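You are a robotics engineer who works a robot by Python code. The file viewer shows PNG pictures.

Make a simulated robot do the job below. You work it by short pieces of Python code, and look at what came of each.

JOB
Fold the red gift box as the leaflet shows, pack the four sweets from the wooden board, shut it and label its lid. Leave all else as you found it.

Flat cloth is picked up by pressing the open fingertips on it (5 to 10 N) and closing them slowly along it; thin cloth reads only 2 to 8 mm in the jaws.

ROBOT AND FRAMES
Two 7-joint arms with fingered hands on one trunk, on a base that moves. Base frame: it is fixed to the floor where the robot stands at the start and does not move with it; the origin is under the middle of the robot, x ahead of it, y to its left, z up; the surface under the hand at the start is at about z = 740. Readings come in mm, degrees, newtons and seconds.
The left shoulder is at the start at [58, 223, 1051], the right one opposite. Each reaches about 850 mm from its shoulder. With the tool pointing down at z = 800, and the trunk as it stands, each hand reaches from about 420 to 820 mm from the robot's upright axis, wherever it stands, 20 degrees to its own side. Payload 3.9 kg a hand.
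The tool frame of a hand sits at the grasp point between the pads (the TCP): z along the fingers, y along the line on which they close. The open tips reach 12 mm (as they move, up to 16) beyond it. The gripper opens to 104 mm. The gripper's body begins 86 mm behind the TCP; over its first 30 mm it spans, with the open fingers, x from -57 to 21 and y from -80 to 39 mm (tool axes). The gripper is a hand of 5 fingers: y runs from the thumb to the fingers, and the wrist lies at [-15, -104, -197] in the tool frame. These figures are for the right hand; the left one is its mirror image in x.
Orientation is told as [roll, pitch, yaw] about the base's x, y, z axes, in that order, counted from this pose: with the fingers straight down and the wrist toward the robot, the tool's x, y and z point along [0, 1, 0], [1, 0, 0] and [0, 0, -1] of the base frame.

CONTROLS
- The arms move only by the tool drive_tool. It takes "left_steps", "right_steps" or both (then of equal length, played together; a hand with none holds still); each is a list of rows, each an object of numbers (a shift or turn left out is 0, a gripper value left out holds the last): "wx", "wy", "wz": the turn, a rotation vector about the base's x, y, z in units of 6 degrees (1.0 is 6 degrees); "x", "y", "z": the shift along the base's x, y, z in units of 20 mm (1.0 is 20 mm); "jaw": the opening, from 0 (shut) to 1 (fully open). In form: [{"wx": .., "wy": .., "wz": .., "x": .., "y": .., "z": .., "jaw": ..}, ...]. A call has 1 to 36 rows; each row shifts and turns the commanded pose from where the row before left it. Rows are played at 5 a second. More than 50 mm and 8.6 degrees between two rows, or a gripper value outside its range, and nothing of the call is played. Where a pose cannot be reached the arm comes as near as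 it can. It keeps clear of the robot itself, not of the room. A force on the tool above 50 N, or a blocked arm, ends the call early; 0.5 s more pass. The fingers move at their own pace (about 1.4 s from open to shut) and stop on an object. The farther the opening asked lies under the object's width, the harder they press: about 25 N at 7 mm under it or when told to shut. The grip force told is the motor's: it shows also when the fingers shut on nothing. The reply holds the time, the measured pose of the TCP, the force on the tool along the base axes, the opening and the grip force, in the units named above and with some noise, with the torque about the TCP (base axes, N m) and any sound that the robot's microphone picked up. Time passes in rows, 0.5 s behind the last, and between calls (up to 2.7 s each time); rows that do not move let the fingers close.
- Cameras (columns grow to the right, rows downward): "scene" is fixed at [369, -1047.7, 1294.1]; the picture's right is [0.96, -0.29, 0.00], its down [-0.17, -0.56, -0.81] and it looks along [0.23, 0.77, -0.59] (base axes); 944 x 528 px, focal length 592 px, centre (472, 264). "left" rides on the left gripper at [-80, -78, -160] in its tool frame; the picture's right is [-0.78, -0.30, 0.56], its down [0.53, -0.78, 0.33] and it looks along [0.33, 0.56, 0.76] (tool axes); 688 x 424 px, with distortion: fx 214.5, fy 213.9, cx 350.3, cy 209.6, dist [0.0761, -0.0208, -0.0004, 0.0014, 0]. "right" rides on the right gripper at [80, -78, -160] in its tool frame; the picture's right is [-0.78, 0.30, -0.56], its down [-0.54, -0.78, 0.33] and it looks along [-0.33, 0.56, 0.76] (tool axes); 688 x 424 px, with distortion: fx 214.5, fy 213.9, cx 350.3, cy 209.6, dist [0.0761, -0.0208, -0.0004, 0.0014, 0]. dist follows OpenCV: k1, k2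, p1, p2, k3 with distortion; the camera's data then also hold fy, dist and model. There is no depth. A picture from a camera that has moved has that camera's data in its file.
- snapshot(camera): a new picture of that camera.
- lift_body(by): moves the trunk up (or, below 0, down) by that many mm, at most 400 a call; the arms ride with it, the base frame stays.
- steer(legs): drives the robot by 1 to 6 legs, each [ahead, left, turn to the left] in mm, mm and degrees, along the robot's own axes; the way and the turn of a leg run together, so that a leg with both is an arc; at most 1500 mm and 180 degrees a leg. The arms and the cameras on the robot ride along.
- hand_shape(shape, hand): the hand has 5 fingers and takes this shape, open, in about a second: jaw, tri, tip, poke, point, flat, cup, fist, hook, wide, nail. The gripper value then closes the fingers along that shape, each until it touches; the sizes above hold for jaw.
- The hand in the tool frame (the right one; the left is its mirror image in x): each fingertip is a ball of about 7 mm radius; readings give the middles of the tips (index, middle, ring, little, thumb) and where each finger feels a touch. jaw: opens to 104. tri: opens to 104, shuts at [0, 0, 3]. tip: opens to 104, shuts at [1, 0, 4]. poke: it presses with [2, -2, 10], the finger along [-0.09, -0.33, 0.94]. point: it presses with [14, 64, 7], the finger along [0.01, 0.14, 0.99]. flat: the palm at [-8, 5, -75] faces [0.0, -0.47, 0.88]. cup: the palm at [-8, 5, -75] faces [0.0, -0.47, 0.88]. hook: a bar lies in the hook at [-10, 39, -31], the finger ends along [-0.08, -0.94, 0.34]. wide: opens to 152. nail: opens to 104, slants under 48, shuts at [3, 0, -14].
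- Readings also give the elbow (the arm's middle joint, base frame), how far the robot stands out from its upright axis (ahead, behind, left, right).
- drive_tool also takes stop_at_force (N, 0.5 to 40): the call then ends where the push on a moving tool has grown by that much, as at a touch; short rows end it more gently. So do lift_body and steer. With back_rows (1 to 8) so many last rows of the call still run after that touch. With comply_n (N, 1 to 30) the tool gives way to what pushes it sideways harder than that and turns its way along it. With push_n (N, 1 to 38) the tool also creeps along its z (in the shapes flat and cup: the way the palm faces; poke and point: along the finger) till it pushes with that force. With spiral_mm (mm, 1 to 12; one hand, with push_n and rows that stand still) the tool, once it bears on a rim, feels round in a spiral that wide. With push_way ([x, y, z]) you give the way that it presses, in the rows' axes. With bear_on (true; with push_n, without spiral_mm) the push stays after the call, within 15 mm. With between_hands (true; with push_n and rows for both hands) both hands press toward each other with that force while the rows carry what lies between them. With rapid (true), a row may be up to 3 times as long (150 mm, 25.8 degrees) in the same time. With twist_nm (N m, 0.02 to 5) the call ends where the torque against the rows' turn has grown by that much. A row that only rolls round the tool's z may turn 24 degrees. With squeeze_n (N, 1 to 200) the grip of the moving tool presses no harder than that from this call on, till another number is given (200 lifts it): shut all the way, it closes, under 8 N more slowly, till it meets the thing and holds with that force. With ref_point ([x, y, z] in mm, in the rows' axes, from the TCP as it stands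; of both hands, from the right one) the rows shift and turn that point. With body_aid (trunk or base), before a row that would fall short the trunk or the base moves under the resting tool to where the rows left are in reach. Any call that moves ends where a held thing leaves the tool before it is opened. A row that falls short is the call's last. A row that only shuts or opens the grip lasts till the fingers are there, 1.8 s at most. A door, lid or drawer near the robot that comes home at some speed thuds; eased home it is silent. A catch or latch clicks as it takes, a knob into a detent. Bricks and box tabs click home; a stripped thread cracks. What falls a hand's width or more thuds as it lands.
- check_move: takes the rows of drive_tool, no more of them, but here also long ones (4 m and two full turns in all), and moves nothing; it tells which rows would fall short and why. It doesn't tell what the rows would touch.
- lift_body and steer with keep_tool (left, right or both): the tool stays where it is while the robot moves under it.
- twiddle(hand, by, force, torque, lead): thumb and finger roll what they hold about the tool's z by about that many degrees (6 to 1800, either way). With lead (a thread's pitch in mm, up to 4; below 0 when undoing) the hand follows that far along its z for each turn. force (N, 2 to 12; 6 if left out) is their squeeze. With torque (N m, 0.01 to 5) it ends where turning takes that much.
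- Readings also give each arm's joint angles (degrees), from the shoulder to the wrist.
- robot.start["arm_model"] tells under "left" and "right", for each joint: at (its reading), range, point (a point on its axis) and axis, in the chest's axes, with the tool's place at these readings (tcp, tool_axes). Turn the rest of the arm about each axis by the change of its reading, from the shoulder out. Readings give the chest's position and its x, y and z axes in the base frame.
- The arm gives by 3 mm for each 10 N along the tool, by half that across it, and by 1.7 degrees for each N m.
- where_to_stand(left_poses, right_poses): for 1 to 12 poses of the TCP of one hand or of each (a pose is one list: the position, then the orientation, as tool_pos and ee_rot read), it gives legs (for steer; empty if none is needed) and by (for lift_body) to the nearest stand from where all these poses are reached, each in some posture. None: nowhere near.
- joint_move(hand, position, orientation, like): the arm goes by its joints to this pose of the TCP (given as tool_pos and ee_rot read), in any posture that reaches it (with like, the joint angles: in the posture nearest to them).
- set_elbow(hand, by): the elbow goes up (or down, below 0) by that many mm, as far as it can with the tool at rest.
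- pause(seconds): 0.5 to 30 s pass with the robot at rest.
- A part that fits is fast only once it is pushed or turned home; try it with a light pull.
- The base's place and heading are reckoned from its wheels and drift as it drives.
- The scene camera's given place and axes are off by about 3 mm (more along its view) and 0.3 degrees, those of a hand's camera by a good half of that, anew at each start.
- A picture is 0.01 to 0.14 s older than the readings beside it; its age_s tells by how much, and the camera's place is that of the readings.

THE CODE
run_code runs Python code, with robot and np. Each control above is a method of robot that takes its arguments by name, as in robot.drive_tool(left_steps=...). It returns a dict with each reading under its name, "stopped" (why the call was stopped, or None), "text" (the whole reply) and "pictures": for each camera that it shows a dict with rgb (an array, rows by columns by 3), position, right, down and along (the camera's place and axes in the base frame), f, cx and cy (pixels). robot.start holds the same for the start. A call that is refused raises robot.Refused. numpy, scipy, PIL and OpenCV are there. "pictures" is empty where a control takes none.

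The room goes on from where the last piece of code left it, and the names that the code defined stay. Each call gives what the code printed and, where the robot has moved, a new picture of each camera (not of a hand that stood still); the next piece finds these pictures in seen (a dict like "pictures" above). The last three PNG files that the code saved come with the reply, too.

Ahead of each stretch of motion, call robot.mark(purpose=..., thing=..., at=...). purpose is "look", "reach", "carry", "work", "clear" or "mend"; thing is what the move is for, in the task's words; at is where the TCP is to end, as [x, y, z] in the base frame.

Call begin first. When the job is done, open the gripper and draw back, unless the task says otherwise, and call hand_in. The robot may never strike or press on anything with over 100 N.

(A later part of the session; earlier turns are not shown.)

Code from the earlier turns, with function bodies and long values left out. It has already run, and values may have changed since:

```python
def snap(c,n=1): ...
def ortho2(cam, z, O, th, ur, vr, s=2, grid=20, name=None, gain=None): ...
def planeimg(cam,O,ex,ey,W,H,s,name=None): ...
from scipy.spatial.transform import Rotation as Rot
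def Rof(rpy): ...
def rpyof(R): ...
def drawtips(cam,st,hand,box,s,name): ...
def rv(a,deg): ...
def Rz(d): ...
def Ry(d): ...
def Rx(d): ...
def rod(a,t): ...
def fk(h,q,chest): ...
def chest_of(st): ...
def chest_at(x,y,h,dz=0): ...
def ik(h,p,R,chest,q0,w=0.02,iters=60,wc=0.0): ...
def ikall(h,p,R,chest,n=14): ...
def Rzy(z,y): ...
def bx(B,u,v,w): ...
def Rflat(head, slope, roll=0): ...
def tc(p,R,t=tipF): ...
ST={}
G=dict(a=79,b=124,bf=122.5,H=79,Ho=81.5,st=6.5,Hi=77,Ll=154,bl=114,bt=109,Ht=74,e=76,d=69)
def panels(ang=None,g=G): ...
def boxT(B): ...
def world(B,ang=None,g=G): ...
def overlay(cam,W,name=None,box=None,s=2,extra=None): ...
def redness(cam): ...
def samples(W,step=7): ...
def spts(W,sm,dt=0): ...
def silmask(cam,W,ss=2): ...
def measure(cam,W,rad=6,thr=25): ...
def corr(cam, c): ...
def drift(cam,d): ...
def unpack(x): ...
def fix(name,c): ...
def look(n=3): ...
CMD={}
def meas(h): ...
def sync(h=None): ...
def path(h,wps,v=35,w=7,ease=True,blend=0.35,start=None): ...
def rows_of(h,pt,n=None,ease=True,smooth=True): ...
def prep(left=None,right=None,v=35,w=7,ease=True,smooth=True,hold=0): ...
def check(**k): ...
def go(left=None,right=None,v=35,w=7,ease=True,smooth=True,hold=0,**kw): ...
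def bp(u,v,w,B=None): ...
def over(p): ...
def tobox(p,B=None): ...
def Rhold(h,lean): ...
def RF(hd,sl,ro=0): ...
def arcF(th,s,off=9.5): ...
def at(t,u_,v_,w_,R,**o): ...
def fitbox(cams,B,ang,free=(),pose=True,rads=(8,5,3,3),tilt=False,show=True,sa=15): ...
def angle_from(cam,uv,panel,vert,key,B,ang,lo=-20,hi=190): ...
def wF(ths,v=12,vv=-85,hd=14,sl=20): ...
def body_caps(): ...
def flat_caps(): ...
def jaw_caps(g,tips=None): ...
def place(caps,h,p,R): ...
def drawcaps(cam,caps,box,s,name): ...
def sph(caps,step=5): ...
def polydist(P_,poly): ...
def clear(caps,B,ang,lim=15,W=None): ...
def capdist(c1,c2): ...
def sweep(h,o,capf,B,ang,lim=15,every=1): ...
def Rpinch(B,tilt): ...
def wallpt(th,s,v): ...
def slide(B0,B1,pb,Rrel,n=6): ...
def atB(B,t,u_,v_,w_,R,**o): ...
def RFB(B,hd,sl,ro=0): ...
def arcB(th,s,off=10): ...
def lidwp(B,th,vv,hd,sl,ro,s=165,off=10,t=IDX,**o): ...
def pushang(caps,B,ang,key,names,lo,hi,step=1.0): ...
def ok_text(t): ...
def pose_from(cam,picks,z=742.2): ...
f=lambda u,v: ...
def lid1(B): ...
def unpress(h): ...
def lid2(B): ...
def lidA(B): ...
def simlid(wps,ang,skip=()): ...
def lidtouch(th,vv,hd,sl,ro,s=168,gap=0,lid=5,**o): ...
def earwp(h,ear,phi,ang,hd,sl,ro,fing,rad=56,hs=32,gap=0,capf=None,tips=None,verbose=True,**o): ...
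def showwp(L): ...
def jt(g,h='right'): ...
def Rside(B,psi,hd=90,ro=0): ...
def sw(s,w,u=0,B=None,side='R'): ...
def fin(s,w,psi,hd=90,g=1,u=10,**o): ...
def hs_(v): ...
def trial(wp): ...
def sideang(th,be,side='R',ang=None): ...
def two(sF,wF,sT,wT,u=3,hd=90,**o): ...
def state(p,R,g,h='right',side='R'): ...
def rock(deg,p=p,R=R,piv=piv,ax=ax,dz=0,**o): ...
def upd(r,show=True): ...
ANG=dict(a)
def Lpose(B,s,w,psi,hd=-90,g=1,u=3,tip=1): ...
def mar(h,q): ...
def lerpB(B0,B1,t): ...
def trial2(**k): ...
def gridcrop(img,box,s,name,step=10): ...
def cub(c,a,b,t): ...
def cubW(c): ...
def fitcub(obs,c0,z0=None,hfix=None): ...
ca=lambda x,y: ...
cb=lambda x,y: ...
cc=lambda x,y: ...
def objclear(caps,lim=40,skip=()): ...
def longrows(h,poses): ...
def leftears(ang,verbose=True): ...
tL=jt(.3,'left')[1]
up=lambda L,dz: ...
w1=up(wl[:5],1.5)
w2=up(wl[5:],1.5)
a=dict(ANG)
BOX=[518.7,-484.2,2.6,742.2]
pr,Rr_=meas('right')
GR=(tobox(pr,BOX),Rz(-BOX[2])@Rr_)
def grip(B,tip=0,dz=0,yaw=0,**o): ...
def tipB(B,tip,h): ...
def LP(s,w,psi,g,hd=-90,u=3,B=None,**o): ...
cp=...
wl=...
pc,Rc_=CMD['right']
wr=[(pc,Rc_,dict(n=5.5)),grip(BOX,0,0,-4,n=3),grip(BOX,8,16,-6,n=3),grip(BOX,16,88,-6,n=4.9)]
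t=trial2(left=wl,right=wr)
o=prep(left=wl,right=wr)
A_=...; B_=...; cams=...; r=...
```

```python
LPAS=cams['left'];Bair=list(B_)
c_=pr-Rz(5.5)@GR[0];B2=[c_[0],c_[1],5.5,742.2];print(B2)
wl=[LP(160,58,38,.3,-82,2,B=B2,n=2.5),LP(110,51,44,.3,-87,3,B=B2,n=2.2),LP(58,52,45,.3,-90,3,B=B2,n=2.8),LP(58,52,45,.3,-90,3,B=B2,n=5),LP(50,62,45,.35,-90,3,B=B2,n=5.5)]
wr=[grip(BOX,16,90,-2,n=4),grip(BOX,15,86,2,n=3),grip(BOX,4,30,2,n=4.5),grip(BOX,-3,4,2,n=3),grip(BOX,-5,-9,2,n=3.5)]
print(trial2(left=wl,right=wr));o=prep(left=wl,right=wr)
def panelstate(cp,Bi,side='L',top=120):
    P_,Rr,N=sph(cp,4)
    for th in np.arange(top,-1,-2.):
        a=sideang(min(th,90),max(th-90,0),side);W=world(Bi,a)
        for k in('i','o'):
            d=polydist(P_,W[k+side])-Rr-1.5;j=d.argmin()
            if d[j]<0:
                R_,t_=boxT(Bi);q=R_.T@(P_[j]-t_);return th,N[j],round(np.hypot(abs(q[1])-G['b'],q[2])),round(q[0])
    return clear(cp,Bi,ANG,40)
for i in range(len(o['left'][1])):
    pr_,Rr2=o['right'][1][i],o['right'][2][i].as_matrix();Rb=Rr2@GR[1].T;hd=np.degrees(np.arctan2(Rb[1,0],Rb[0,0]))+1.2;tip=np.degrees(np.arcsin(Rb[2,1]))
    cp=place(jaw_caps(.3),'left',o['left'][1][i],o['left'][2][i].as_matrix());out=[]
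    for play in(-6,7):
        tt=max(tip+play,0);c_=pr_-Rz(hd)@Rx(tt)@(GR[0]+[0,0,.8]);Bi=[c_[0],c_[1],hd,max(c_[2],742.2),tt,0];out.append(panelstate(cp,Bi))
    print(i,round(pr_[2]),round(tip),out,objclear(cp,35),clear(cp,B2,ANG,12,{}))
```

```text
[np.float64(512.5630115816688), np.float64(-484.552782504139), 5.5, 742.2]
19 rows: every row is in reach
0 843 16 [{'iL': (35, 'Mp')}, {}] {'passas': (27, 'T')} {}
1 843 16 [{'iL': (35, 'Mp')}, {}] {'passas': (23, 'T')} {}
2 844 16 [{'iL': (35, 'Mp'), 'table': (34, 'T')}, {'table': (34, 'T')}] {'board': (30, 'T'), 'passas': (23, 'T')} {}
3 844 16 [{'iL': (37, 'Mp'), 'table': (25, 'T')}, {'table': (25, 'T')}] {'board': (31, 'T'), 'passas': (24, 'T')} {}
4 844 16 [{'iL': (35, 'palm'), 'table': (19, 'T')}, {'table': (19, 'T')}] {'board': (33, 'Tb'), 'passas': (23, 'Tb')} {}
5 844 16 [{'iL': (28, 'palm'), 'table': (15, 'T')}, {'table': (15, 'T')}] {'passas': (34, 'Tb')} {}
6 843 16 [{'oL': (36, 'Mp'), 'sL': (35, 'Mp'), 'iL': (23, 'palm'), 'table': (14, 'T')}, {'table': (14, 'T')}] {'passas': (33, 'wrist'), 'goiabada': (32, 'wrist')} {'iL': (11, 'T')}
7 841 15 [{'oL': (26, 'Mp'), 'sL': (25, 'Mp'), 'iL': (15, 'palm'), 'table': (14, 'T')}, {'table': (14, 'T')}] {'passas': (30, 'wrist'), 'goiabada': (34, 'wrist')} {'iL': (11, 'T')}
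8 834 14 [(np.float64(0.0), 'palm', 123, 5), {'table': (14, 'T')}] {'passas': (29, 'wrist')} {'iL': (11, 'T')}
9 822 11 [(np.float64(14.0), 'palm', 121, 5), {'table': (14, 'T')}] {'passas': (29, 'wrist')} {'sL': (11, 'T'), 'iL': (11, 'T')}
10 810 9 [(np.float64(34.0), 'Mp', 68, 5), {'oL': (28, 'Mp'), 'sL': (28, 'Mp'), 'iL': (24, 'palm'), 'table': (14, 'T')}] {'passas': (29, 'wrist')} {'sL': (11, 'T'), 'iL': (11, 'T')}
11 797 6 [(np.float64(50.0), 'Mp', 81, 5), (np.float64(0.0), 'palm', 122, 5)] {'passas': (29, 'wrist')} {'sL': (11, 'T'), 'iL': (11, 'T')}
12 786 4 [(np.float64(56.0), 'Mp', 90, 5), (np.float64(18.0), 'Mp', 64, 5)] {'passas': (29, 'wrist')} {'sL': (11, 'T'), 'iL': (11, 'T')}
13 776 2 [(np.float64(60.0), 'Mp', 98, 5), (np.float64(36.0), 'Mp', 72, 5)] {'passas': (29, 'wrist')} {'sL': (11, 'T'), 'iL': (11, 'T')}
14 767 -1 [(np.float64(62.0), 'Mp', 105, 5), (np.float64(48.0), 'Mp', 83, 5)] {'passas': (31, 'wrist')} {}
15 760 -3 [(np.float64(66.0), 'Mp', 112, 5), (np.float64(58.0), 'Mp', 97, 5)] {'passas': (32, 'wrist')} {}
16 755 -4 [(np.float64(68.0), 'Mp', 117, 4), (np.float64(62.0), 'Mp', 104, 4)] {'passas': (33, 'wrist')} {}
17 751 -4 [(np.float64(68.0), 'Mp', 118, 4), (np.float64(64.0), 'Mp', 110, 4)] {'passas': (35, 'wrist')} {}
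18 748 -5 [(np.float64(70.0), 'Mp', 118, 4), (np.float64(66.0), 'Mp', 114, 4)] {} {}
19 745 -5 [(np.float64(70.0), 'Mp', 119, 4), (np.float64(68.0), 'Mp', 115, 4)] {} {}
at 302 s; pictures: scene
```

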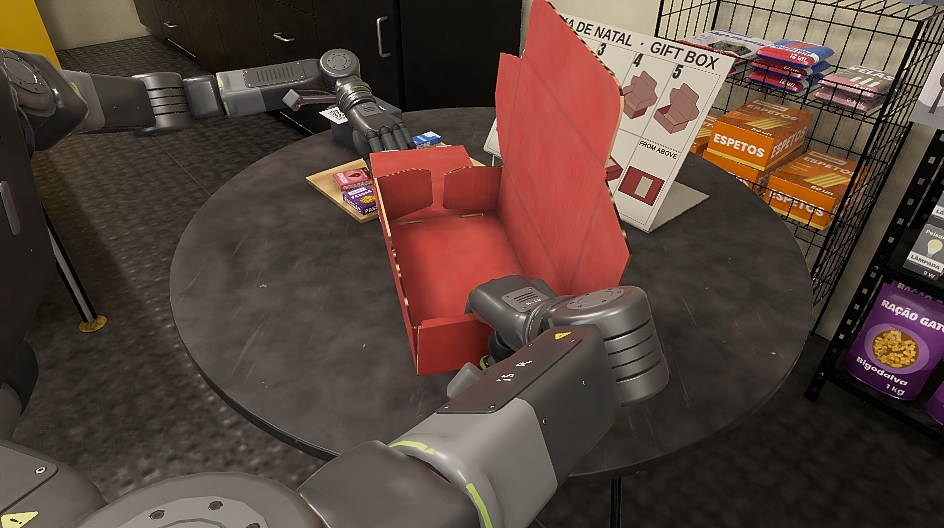

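```python
wl=[LP(162,59,38,.3,-82,2,B=B2,n=2.5),LP(122,52,43,.3,-87,3,B=B2,n=2.2),LP(88,53,45,.3,-90,3,B=B2,n=2.8),LP(84,54,45,.3,-90,3,B=B2,n=4),LP(66,68,45,.35,-90,3,B=B2,n=4),LP(55,84,45,.4,-90,3,B=B2,n=3.5)]
wr=[grip(BOX,16,90,-2,n=3.5),grip(BOX,15,86,2,n=3),grip(BOX,4,30,2,n=5),grip(BOX,-3,4,2,n=3.5),grip(BOX,-5,-9,2,n=4)]
t=trial2(left=wl,right=wr);print(t)
if 'every' in t:
    robot.mark(purpose='work',thing='left side wall of the red gift box',at=[float(x) for x in wl[-1][0]])
    r=go(left=wl,right=wr);print(ST['left_elbow'],ST['right_fingertips'])
    cams=look()
    a=dict(ANG);a.update(oL=62,sL=4,iL=4)
    B_,A_=fitbox([cams['scene'],cams['left'],cams['right']],B2,a,free=['oL','sL'],tilt=True,rads=(16,10,6,4,3))
    overlay(cams['scene'],world(B_,A_),'s.png');overlay(cams['left'],world(B_,A_),'l.png',box=(0,0,688,424),s=2)
```

```text
20 rows: every row is in reach
t 306.3 stopped: None
  left [483.6, -287.9, 809.3] [0.1, -45.1, -84.6] F [-0.2, 0.2, -0.7] M [-0.03, 0.01, 0.01] gap 40.8 0.1 q [42, 49, -27, 77, 135, -77, -85]
  right [520.4, -604.5, 756.0] [1.2, -0.2, 107.8] F [-1.1, -4.2, 23.5] M [0.33, 0.33, 0.03] gap 6.2 25.3 q [102, 27, -114, 69, -39, 61, 95]
  > left_touch: [-, [11.1, 60.9, -32.1], -, -, -]
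  > right_touch: [[4.9, 6.8, 7.0], [-9.7, 2.4, 3.2], [-26.7, -1.0, -0.1], -, [1.6, -6.2, 2.1]]
   left rows 20 off [-1.8 -2.  -0.9] 0.1
   right rows 20 off [-2.1 -0.2 10.6] 1.0
[176.9, -50.5, 870.8] [[6.9, 8.4, 2.4], [-11.0, 7.4, 1.6], [-27.7, 3.7, -1.2], [-42.9, 7.6, -12.4], [2.5, -10.9, 2.2]]
fit [ 512.5 -479.9    4.6  728.     1.6   -4.8] {'oL': 61.5, 'sL': 3.3} n [91, 80, 59] res 0.7
s.png box (322, 71, 607, 469) scale 2.764
l.png box (0, 0, 688, 424) scale 2
at 307 s; pictures: scene, right, left, s.png, l.png
```

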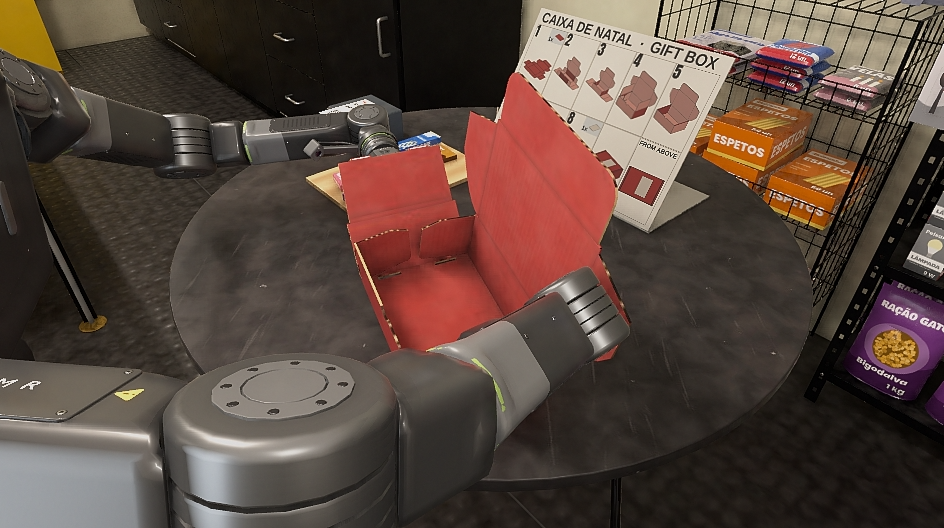

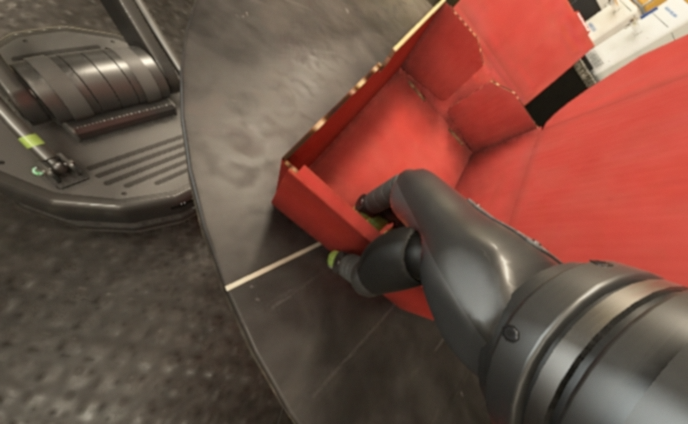

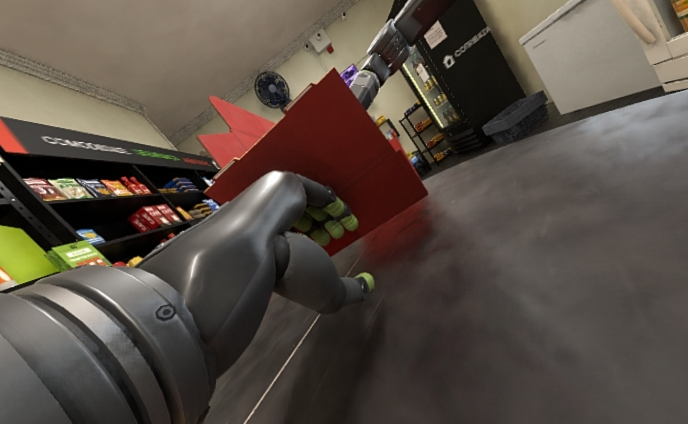

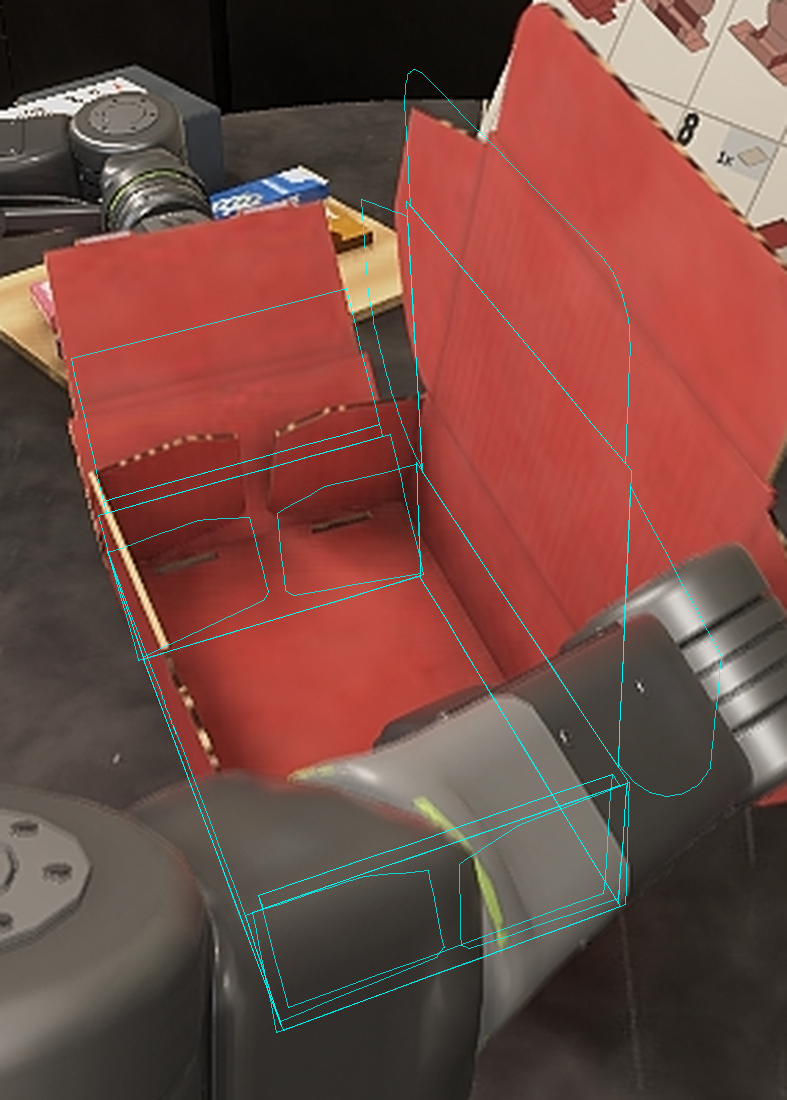

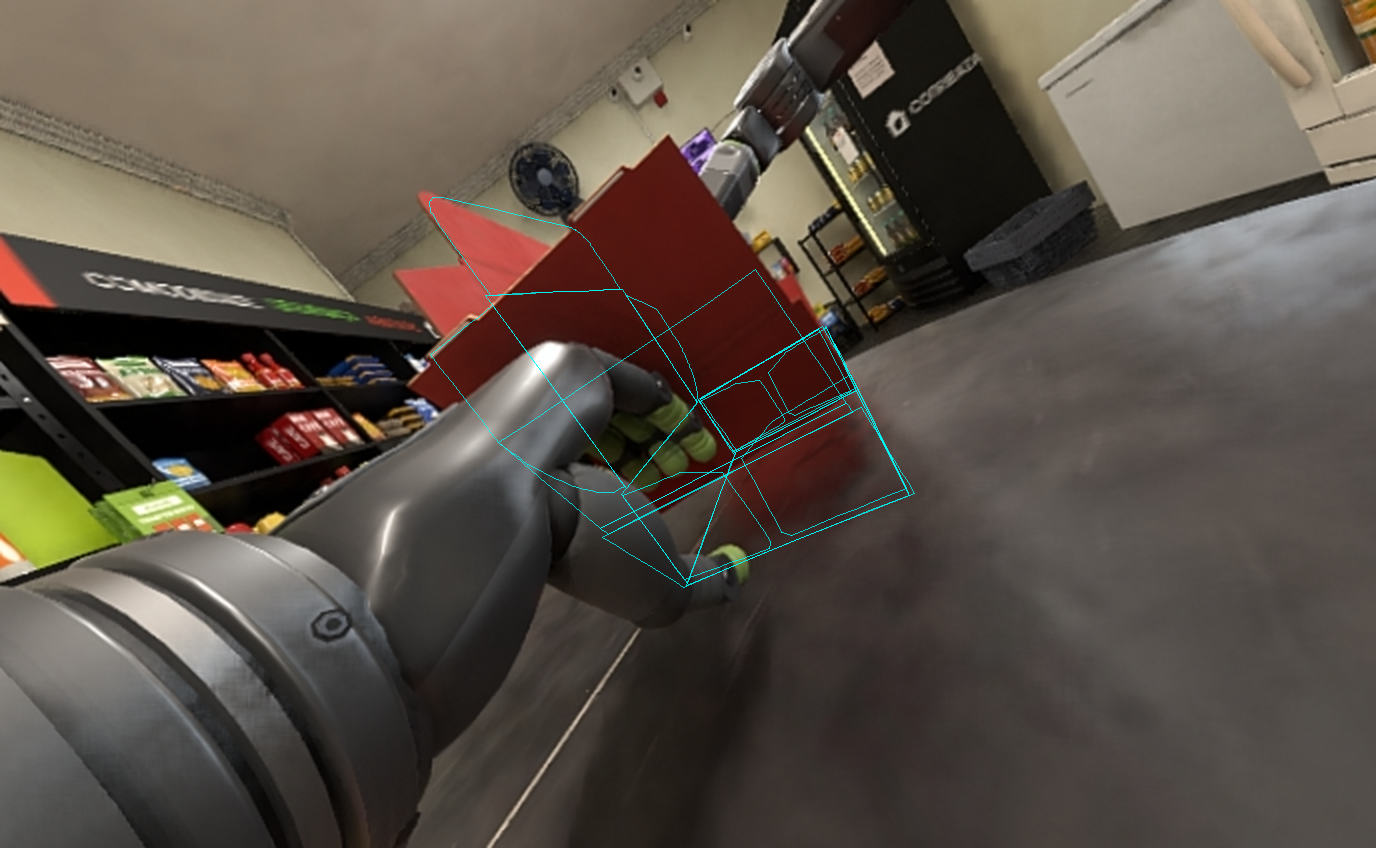

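```python
for tip,th in((11,40),(14,35)):
    a=dict(ANG);a.update(oL=th,sL=4,iL=4)
    B_,A_=fitbox([cams['scene'],cams['left'],cams['right']],tipB(B2,tip,0),a,free=['oL','sL','lid'],tilt=True,rads=(16,10,6,4,3))
overlay(cams['scene'],world(B_,A_),'s.png');overlay(cams['right'],world(B_,A_),'r.png',box=(250,0,600,330),s=3.5);overlay(cams['left'],world(B_,A_),'l.png',box=(170,40,520,330),s=3.5)
```

```text
fit [ 5.075e+02 -4.892e+02  7.800e+00  7.652e+02  1.140e+01 -1.000e-01] {'oL': 43.8, 'sL': 1.9, 'lid': -2.9} n [164, 104, 106] res 0.6
fit [ 5.075e+02 -4.891e+02  7.800e+00  7.652e+02  1.140e+01 -1.000e-01] {'oL': 43.8, 'sL': 2.1, 'lid': -2.9} n [164, 102, 103] res 0.59
s.png box (313, 48, 656, 464) scale 2.644
r.png box (250, 0, 600, 330) scale 3.5
l.png box (170, 40, 520, 330) scale 3.5
at 307 s; pictures: s.png, r.png, l.png
```

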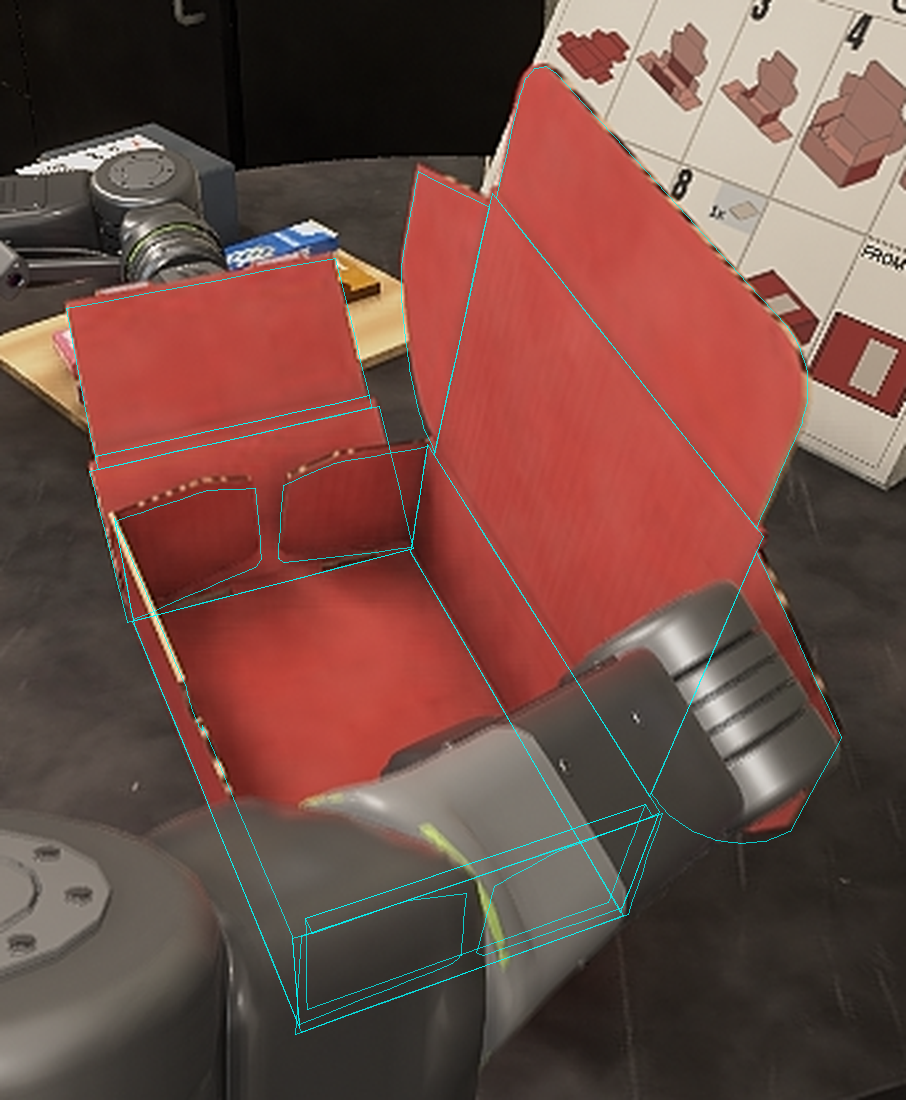

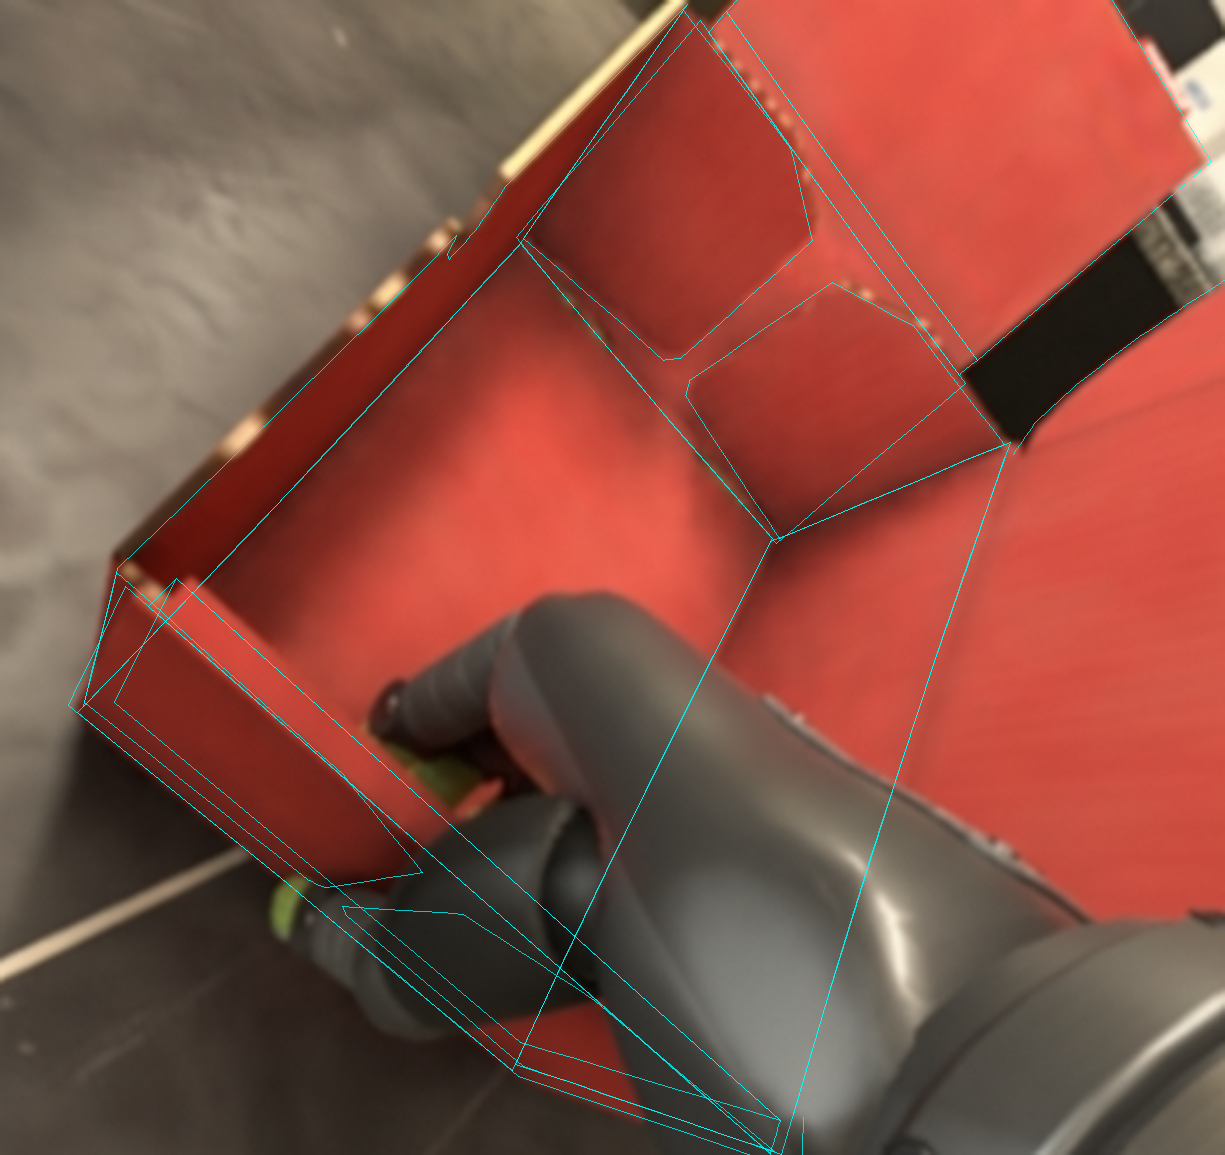

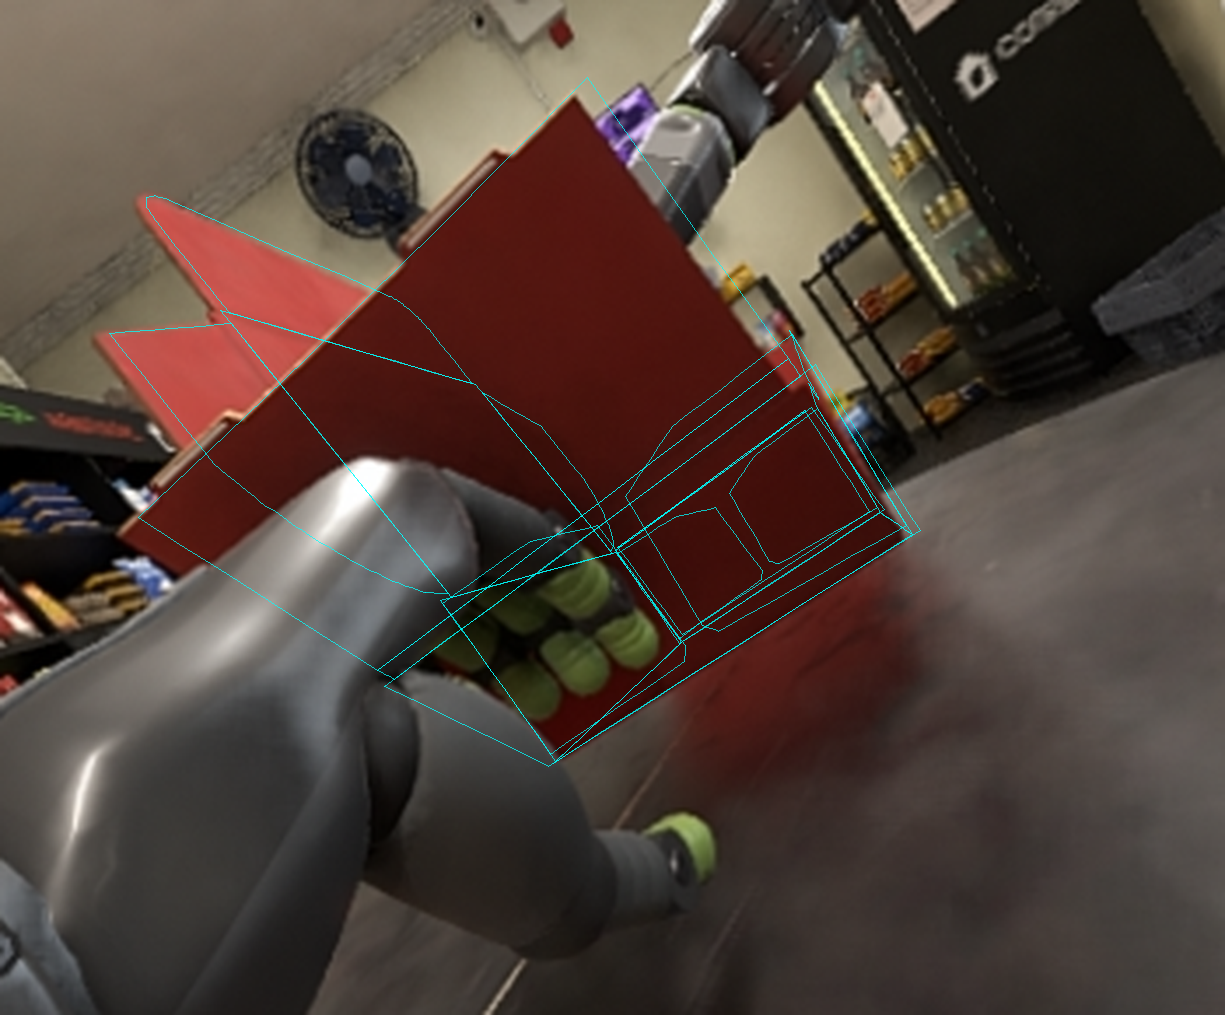

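```python
Bt=list(B_);R_,t_=boxT(Bt);edge=R_@np.array([0,-G['b']-1.5,-2])+t_;hd=Bt[2]
B2=[*(edge[:2]+(Rz(hd)@[0,G['b']+1.5,0])[:2]),hd,742.2];print(edge,B2)
CMD['right']=wr[-1][:2];p,R=CMD['right'];axu=Rz(hd)@np.array([1.,0,0])
def rollR(deg,yaw,dv=0,**o):
    Q=Rot.from_rotvec(np.radians(deg)*axu).as_matrix();pm=meas('right')[0];off=p-pm
    return (edge+Q@(pm-edge)+off+Rz(hd)@[0,dv,0],Q@Rz(yaw)@R,o)
for yaw in(0,-4,-7):
    w_=rollR(-12,yaw);print(yaw,clear(place(jaw_caps(.06),'right',w_[0]+[0,0,10],w_[1]),B2,ANG,25))
wr=[rollR(-12,-5,-2,w=2.2)];print(wr[0][0],np.round(rpyof(wr[0][1])),trial2(right=wr))
```

```text
[ 523.97459198 -609.52339247  738.59194693] [np.float64(507.1233496653746), np.float64(-486.31374499893695), np.float64(7.787958208406577), 742.2]
0 {'floor': (-5, 'M'), 'eFR': (-2, 'T'), 'Bk': (22, 'palm'), 'eBR': (-4, 'T'), 'lid': (17, 'wrist'), 'dR': (-6, 'wrist'), 'tuck': (21, 'wrist'), 'oR': (-6, 'T'), 'sR': (-5, 'Tb'), 'iR': (-1, 'I'), 'table': (-2, 'M')}
-4 {'floor': (-5, 'M'), 'eFR': (-2, 'T'), 'Bk': (21, 'palm'), 'eBR': (-3, 'T'), 'lid': (19, 'palm'), 'dR': (1, 'wrist'), 'oR': (-6, 'T'), 'sR': (-5, 'Tb'), 'iR': (-1, 'I'), 'table': (-2, 'M')}
-7 {'floor': (-5, 'M'), 'eFR': (-3, 'T'), 'Bk': (21, 'palm'), 'eBR': (-3, 'T'), 'lid': (18, 'palm'), 'dR': (6, 'wrist'), 'oR': (-6, 'T'), 'sR': (-4, 'Tb'), 'iR': (0, 'I'), 'table': (-2, 'M')}
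[ 522.33912288 -602.84501474  743.87499299] [  2.  13. 103.] 7 rows: every row is in reach
at 307 s; pictures: scene
```

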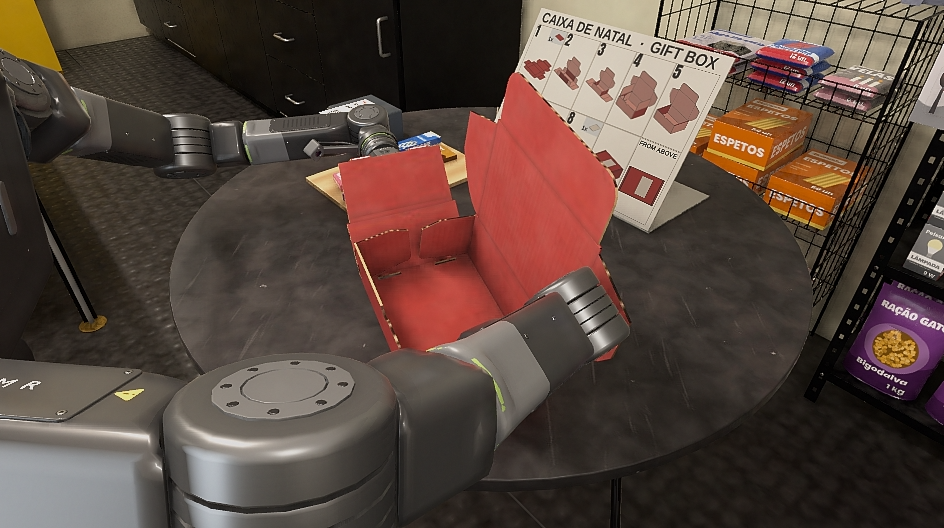

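```python
wr=[rollR(-12.5,-7,-2,w=2.4)]
robot.mark(purpose='work',thing='red gift box',at=[float(x) for x in wr[-1][0]+[0,0,10]])
r=go(right=wr,hold=1);CMD['right']=wr[-1][:2];print(ST['right_fingertips'])
cams=look()
a=dict(ANG);a.update(oL=68,sL=3,iL=3)
B_,A_=fitbox([cams['scene'],cams['left'],cams['right']],tipB(B2,1.5,0),a,free=['oL','sL','lid'],tilt=True,rads=(16,10,6,4,3))
overlay(cams['scene'],world(B_,A_),'s.png');overlay(cams['right'],world(B_,A_),'r.png',box=(250,0,600,330),s=3.5);overlay(cams['left'],world(B_,A_),'l.png',box=(170,40,520,330),s=3.5)
```

```text
t 308.9 stopped: None
  left [483.8, -286.6, 808.7] [0.1, -45.0, -84.7] F [0.0, 0.9, -1.9] M [-0.06, 0.01, 0.03] gap 40.2 0.1 q [42, 48, -27, 77, 135, -77, -86]
  right [520.1, -600.3, 754.2] [1.9, 12.9, 101.4] F [-4.9, -2.9, 25.1] M [0.55, 0.18, 0.14] gap 6.3 24.8 q [109, 21, -124, 74, -45, 54, 112]
  > left_touch: [-, [10.9, 48.8, -2.9], -, -, -]
  > right_touch: [[5.7, 5.5, 7.3], [-11.1, 2.5, 3.2], [-26.8, 0.4, 1.2], -, [2.1, -6.0, 2.2]]
   right rows 8 off [-2.2  2.4 10.4] 0.7
[[6.9, 8.4, 2.4], [-11.0, 7.4, 1.6], [-26.9, 6.7, -0.6], [-42.9, 7.6, -12.4], [1.9, -10.9, 2.9]]
fit [ 5.072e+02 -4.876e+02  7.700e+00  7.445e+02 -1.100e+00  5.000e-01] {'oL': 67.9, 'sL': 3.2, 'lid': -2.2} n [225, 115, 89] res 0.73
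s.png box (322, 60, 633, 460) scale 2.75
r.png box (250, 0, 600, 330) scale 3.5
l.png box (170, 40, 520, 330) scale 3.5
at 309 s; pictures: scene, right, s.png, r.png, l.png
```

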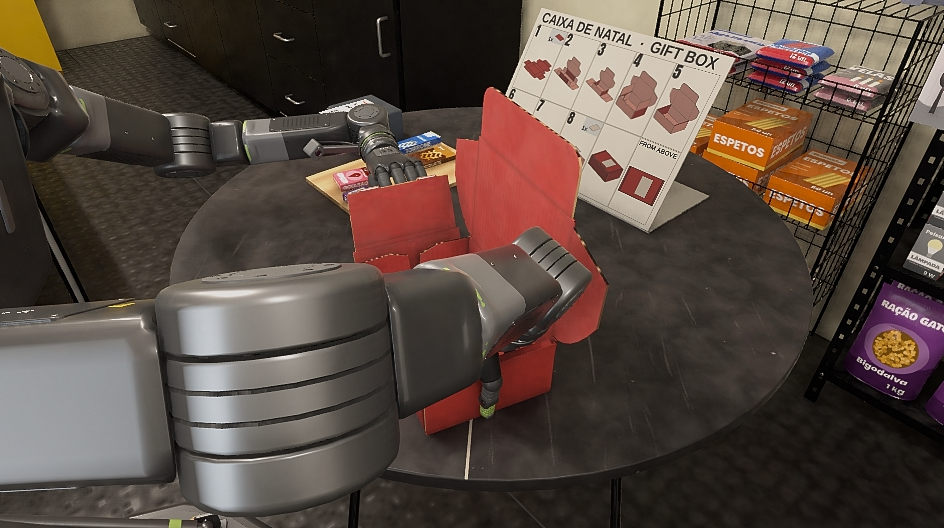

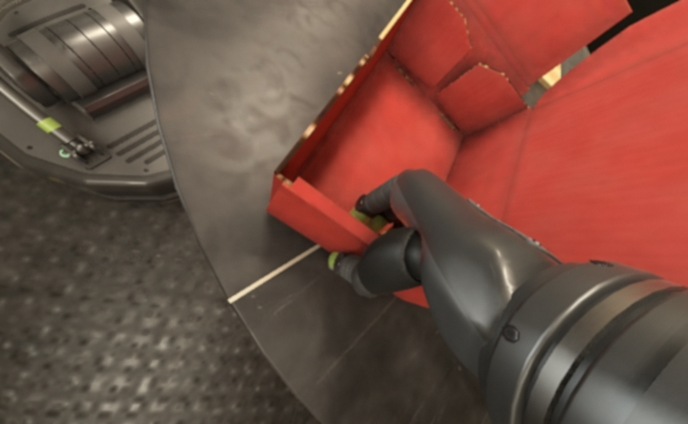

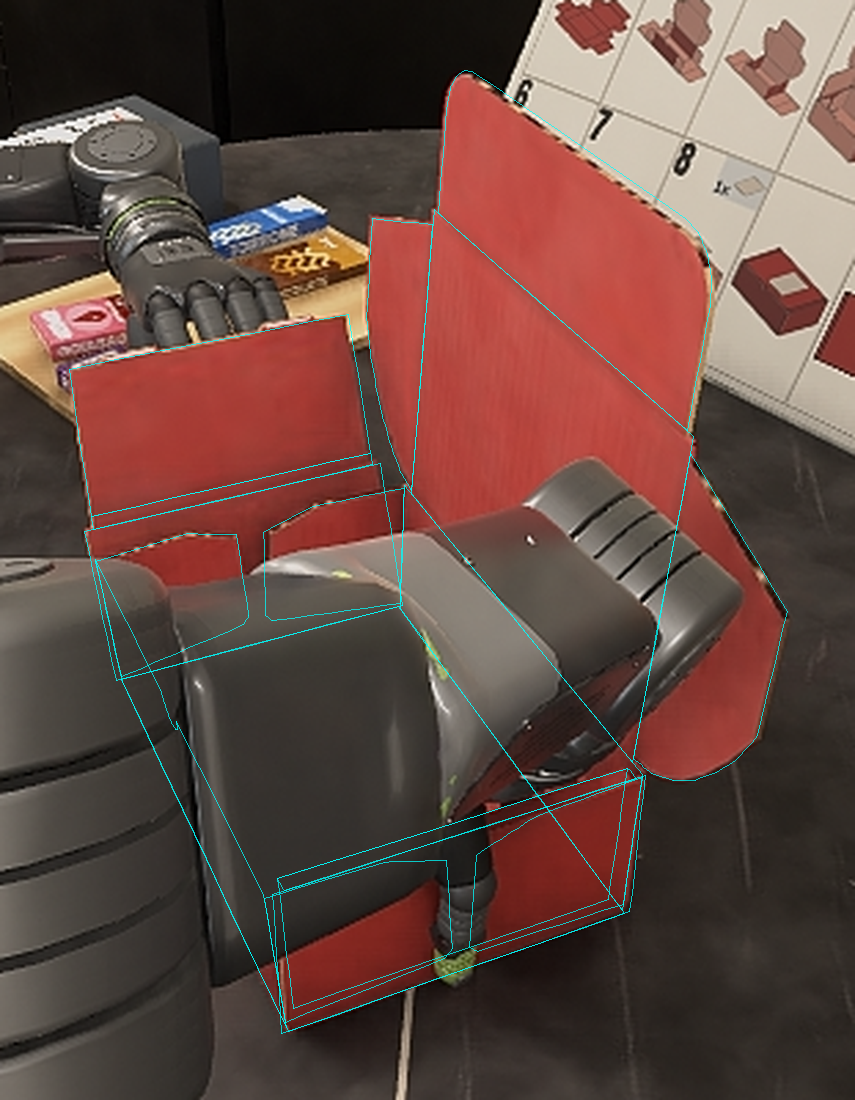

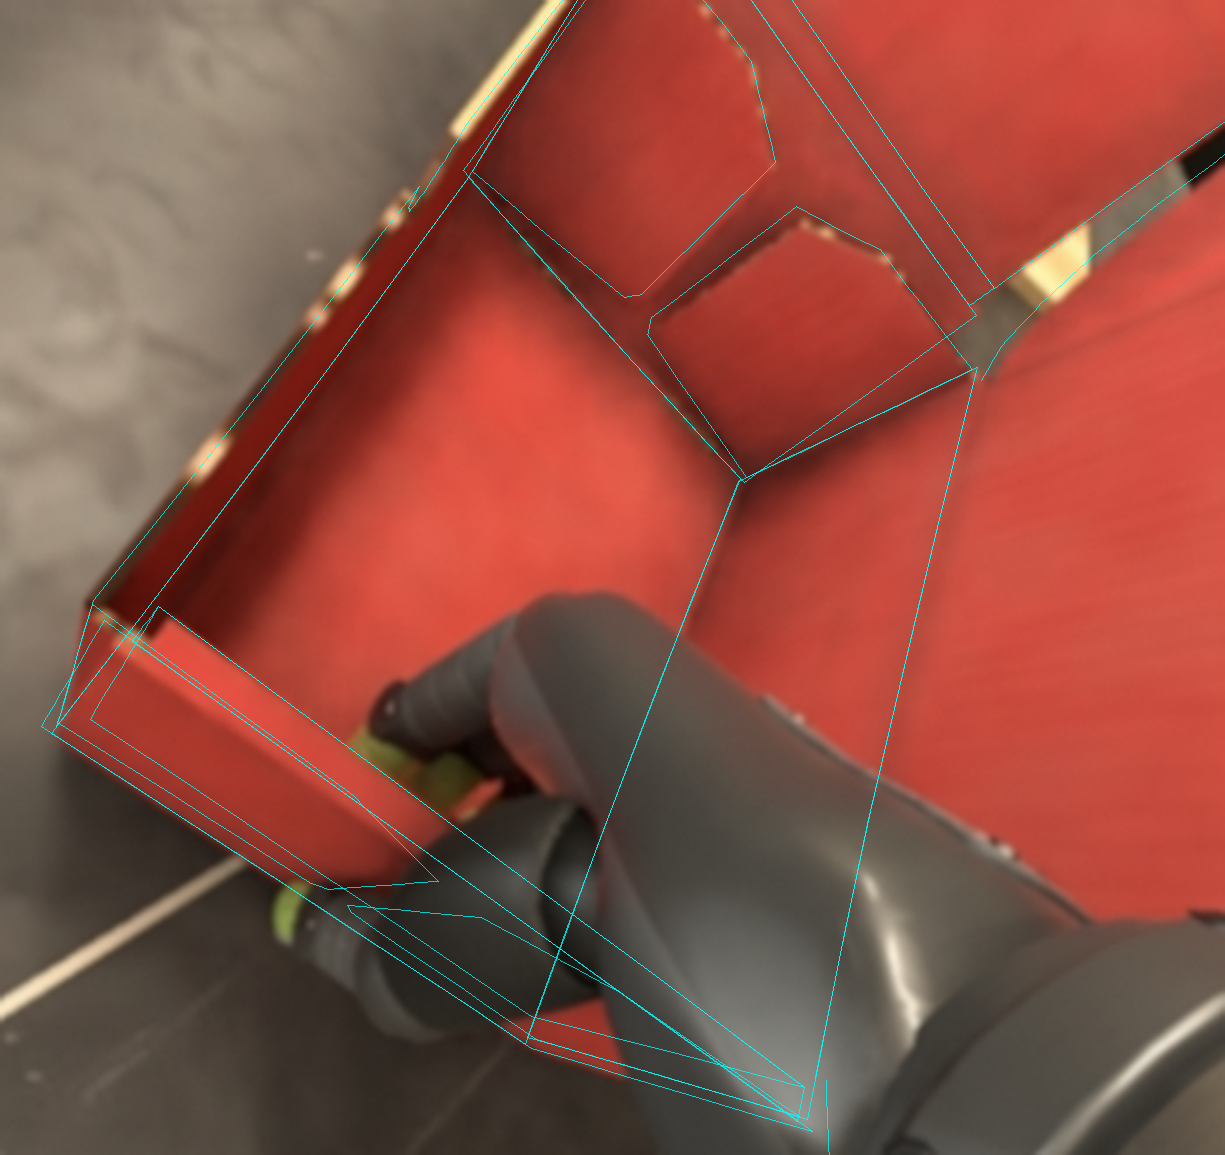

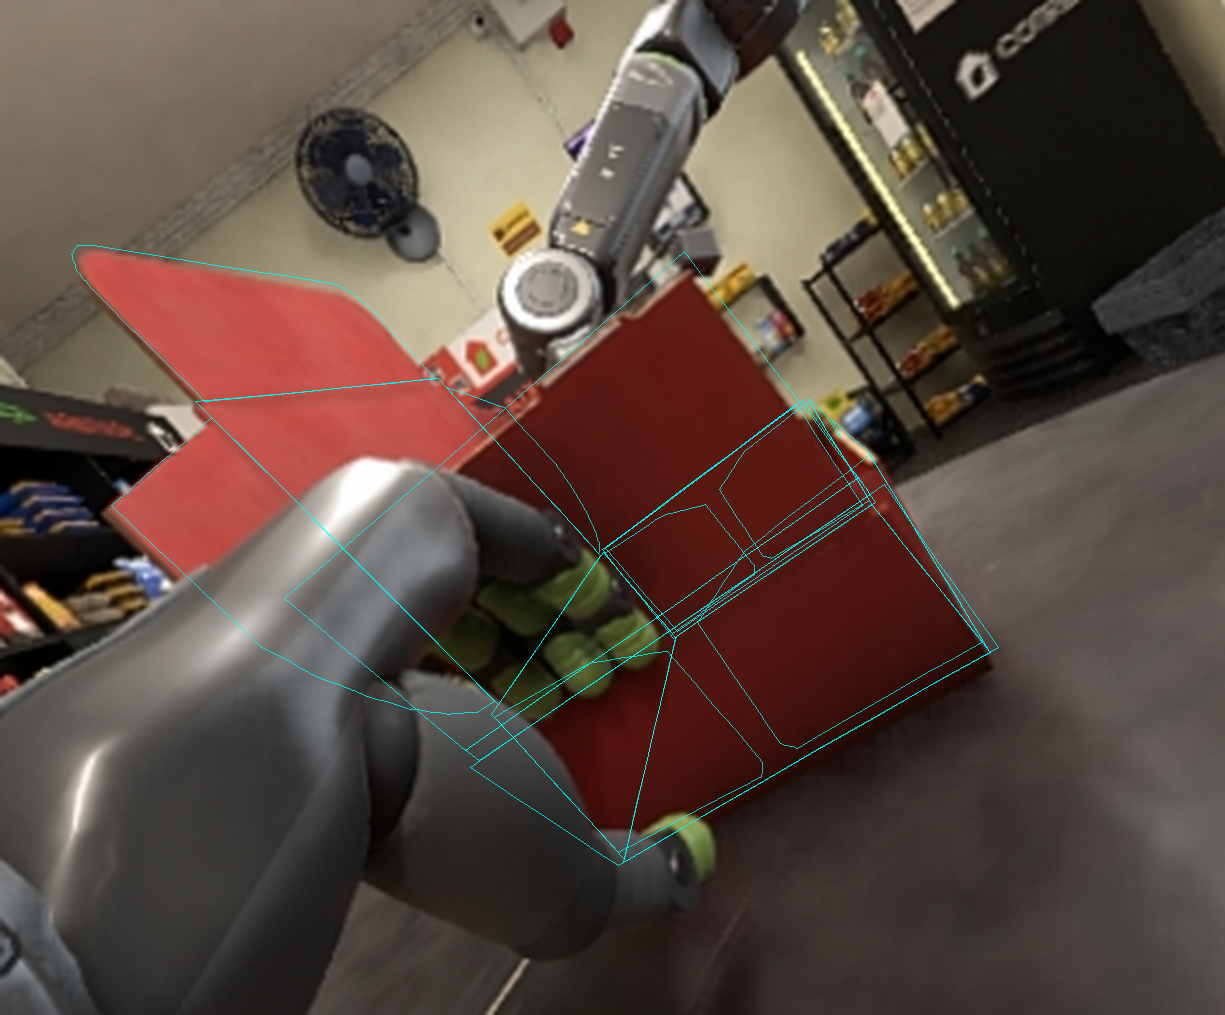

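```python
a=dict(ANG);a.update(oL=68,sL=3,iL=3,lid=-1)
B_,A_=fitbox([cams['scene'],cams['left'],cams['right']],B2,a,free=['oL','sL','lid','F']);BOX=[float(x) for x in B_[:4]]
def twoL(sF,wF,sT,wT,u=3,hd=-90,**o):
    d=np.array([sT-sF,wF-wT]);D=np.linalg.norm(d);g=float(np.clip((D-15)/104,0,1));t=jt(g,'left');e=(t[1]-t[4])[1:]
    psi=np.degrees(np.arctan2(d[1],d[0])+np.arctan2(e[1],e[0]));R=Rside(BOX,psi,hd)
    return (bp(u,G['b']+sF,wF)-R@t[1],R,dict(o,jaw=g))
wl=[LP(36,112,47,.55,v=14),LP(10,132,49,.66,v=13),LP(-14,131,50,.72,v=10),twoL(-34,121,24,50,v=8,w=4),twoL(-46,106,11,46,v=7,w=4)]
for p,R,o in wl: print(np.round(rpyof(R)),round(o['jaw'],2),state(p,R,o['jaw'],'left','L'),objclear(place(jaw_caps(o['jaw']),'left',p,R)))
t=trial2(left=wl);print(t)
if 'every' in t:
    robot.mark(purpose='work',thing='left side wall of the red gift box',at=[float(x) for x in wl[-1][0]])
    r=go(left=wl);print(ST['left_elbow'])
    cams=look()
    a=dict(ANG);a.update(oL=90,sL=55,iL=17,eFL=90,eBL=90,lid=-1)
    B_,A_=fitbox([cams['scene'],cams['left'],cams['right']],BOX,a,free=['oL','sL','iL','lid','F'])
    overlay(cams['right'],world(B_,A_),'r.png',box=(300,0,600,220),s=4.5);overlay(cams['left'],world(B_,A_),'l.png',box=(220,100,500,380),s=4)
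```

```text
fit [ 508.2 -483.7    7.4  742.2    0.     0. ] {'oL': 61.8, 'sL': 14.1, 'lid': -2.6, 'F': 83.9} n [230, 119, 72] res 0.7
[  0. -47. -83.] 0.55 {'th': np.float64(78.0), 'be': 0, 'by': 'Mp', 'r': 78, 'other': {}} {}
[  0. -49. -83.] 0.66 {'th': np.float64(88.0), 'be': 0, 'by': 'M', 'r': 46, 'other': {}} {}
[  0. -50. -83.] 0.72 {'th': 90, 'be': np.float64(26.0), 'by': 'M', 'r': 46, 'other': {}} {}
[  0. -52. -83.] 0.74 {'th': 90, 'be': np.float64(52.0), 'by': 'M', 'r': 46, 'other': {'eFL': (5, 'T'), 'eBL': (11, 'T'), 'oL': (14, 'T')}} {}
[  0. -48. -83.] 0.65 {'th': 90, 'be': np.float64(74.0), 'by': 'M', 'r': 46, 'other': {'eFL': (-8, 'T'), 'eBL': (4, 'T'), 'oL': (1, 'T')}} {}
13 rows: every row is in reach
t 312.0 stopped: None
  left [485.1, -379.0, 822.6] [0.5, -48.0, -82.7] F [-0.7, 1.2, 1.0] M [-0.1, -0.04, 0.02] gap 70.4 0.1 q [41, 44, -30, 88, 131, -63, -79]
  right [520.2, -600.3, 754.2] [1.9, 12.9, 101.4] F [-5.2, -0.8, 23.7] M [0.49, 0.22, 0.11] gap 6.3 25.3 q [110, 21, -124, 75, -46, 54, 112]
  > left_touch: [-, [9.8, 41.3, 12.2], -, -, -]
  > right_touch: [[5.4, 6.2, 7.2], [-11.3, 2.8, 2.3], [-26.5, 0.9, 0.6], -, [1.8, -7.1, 2.0]]
   left rows 13 off [-1.3 -0.8  1.1] 0.6
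[180.6, -70.9, 849.3]
fit [ 508.6 -483.6    7.5  742.2    0.     0. ] {'oL': 90.1, 'sL': 54.3, 'iL': 15.6, 'lid': -3.1, 'F': 84.0} n [233, 232, 56] res 0.47
r.png box (300, 0, 600, 220) scale 4.5
l.png box (220, 100, 500, 380) scale 4
at 312 s; pictures: scene, left, r.png, l.png
```

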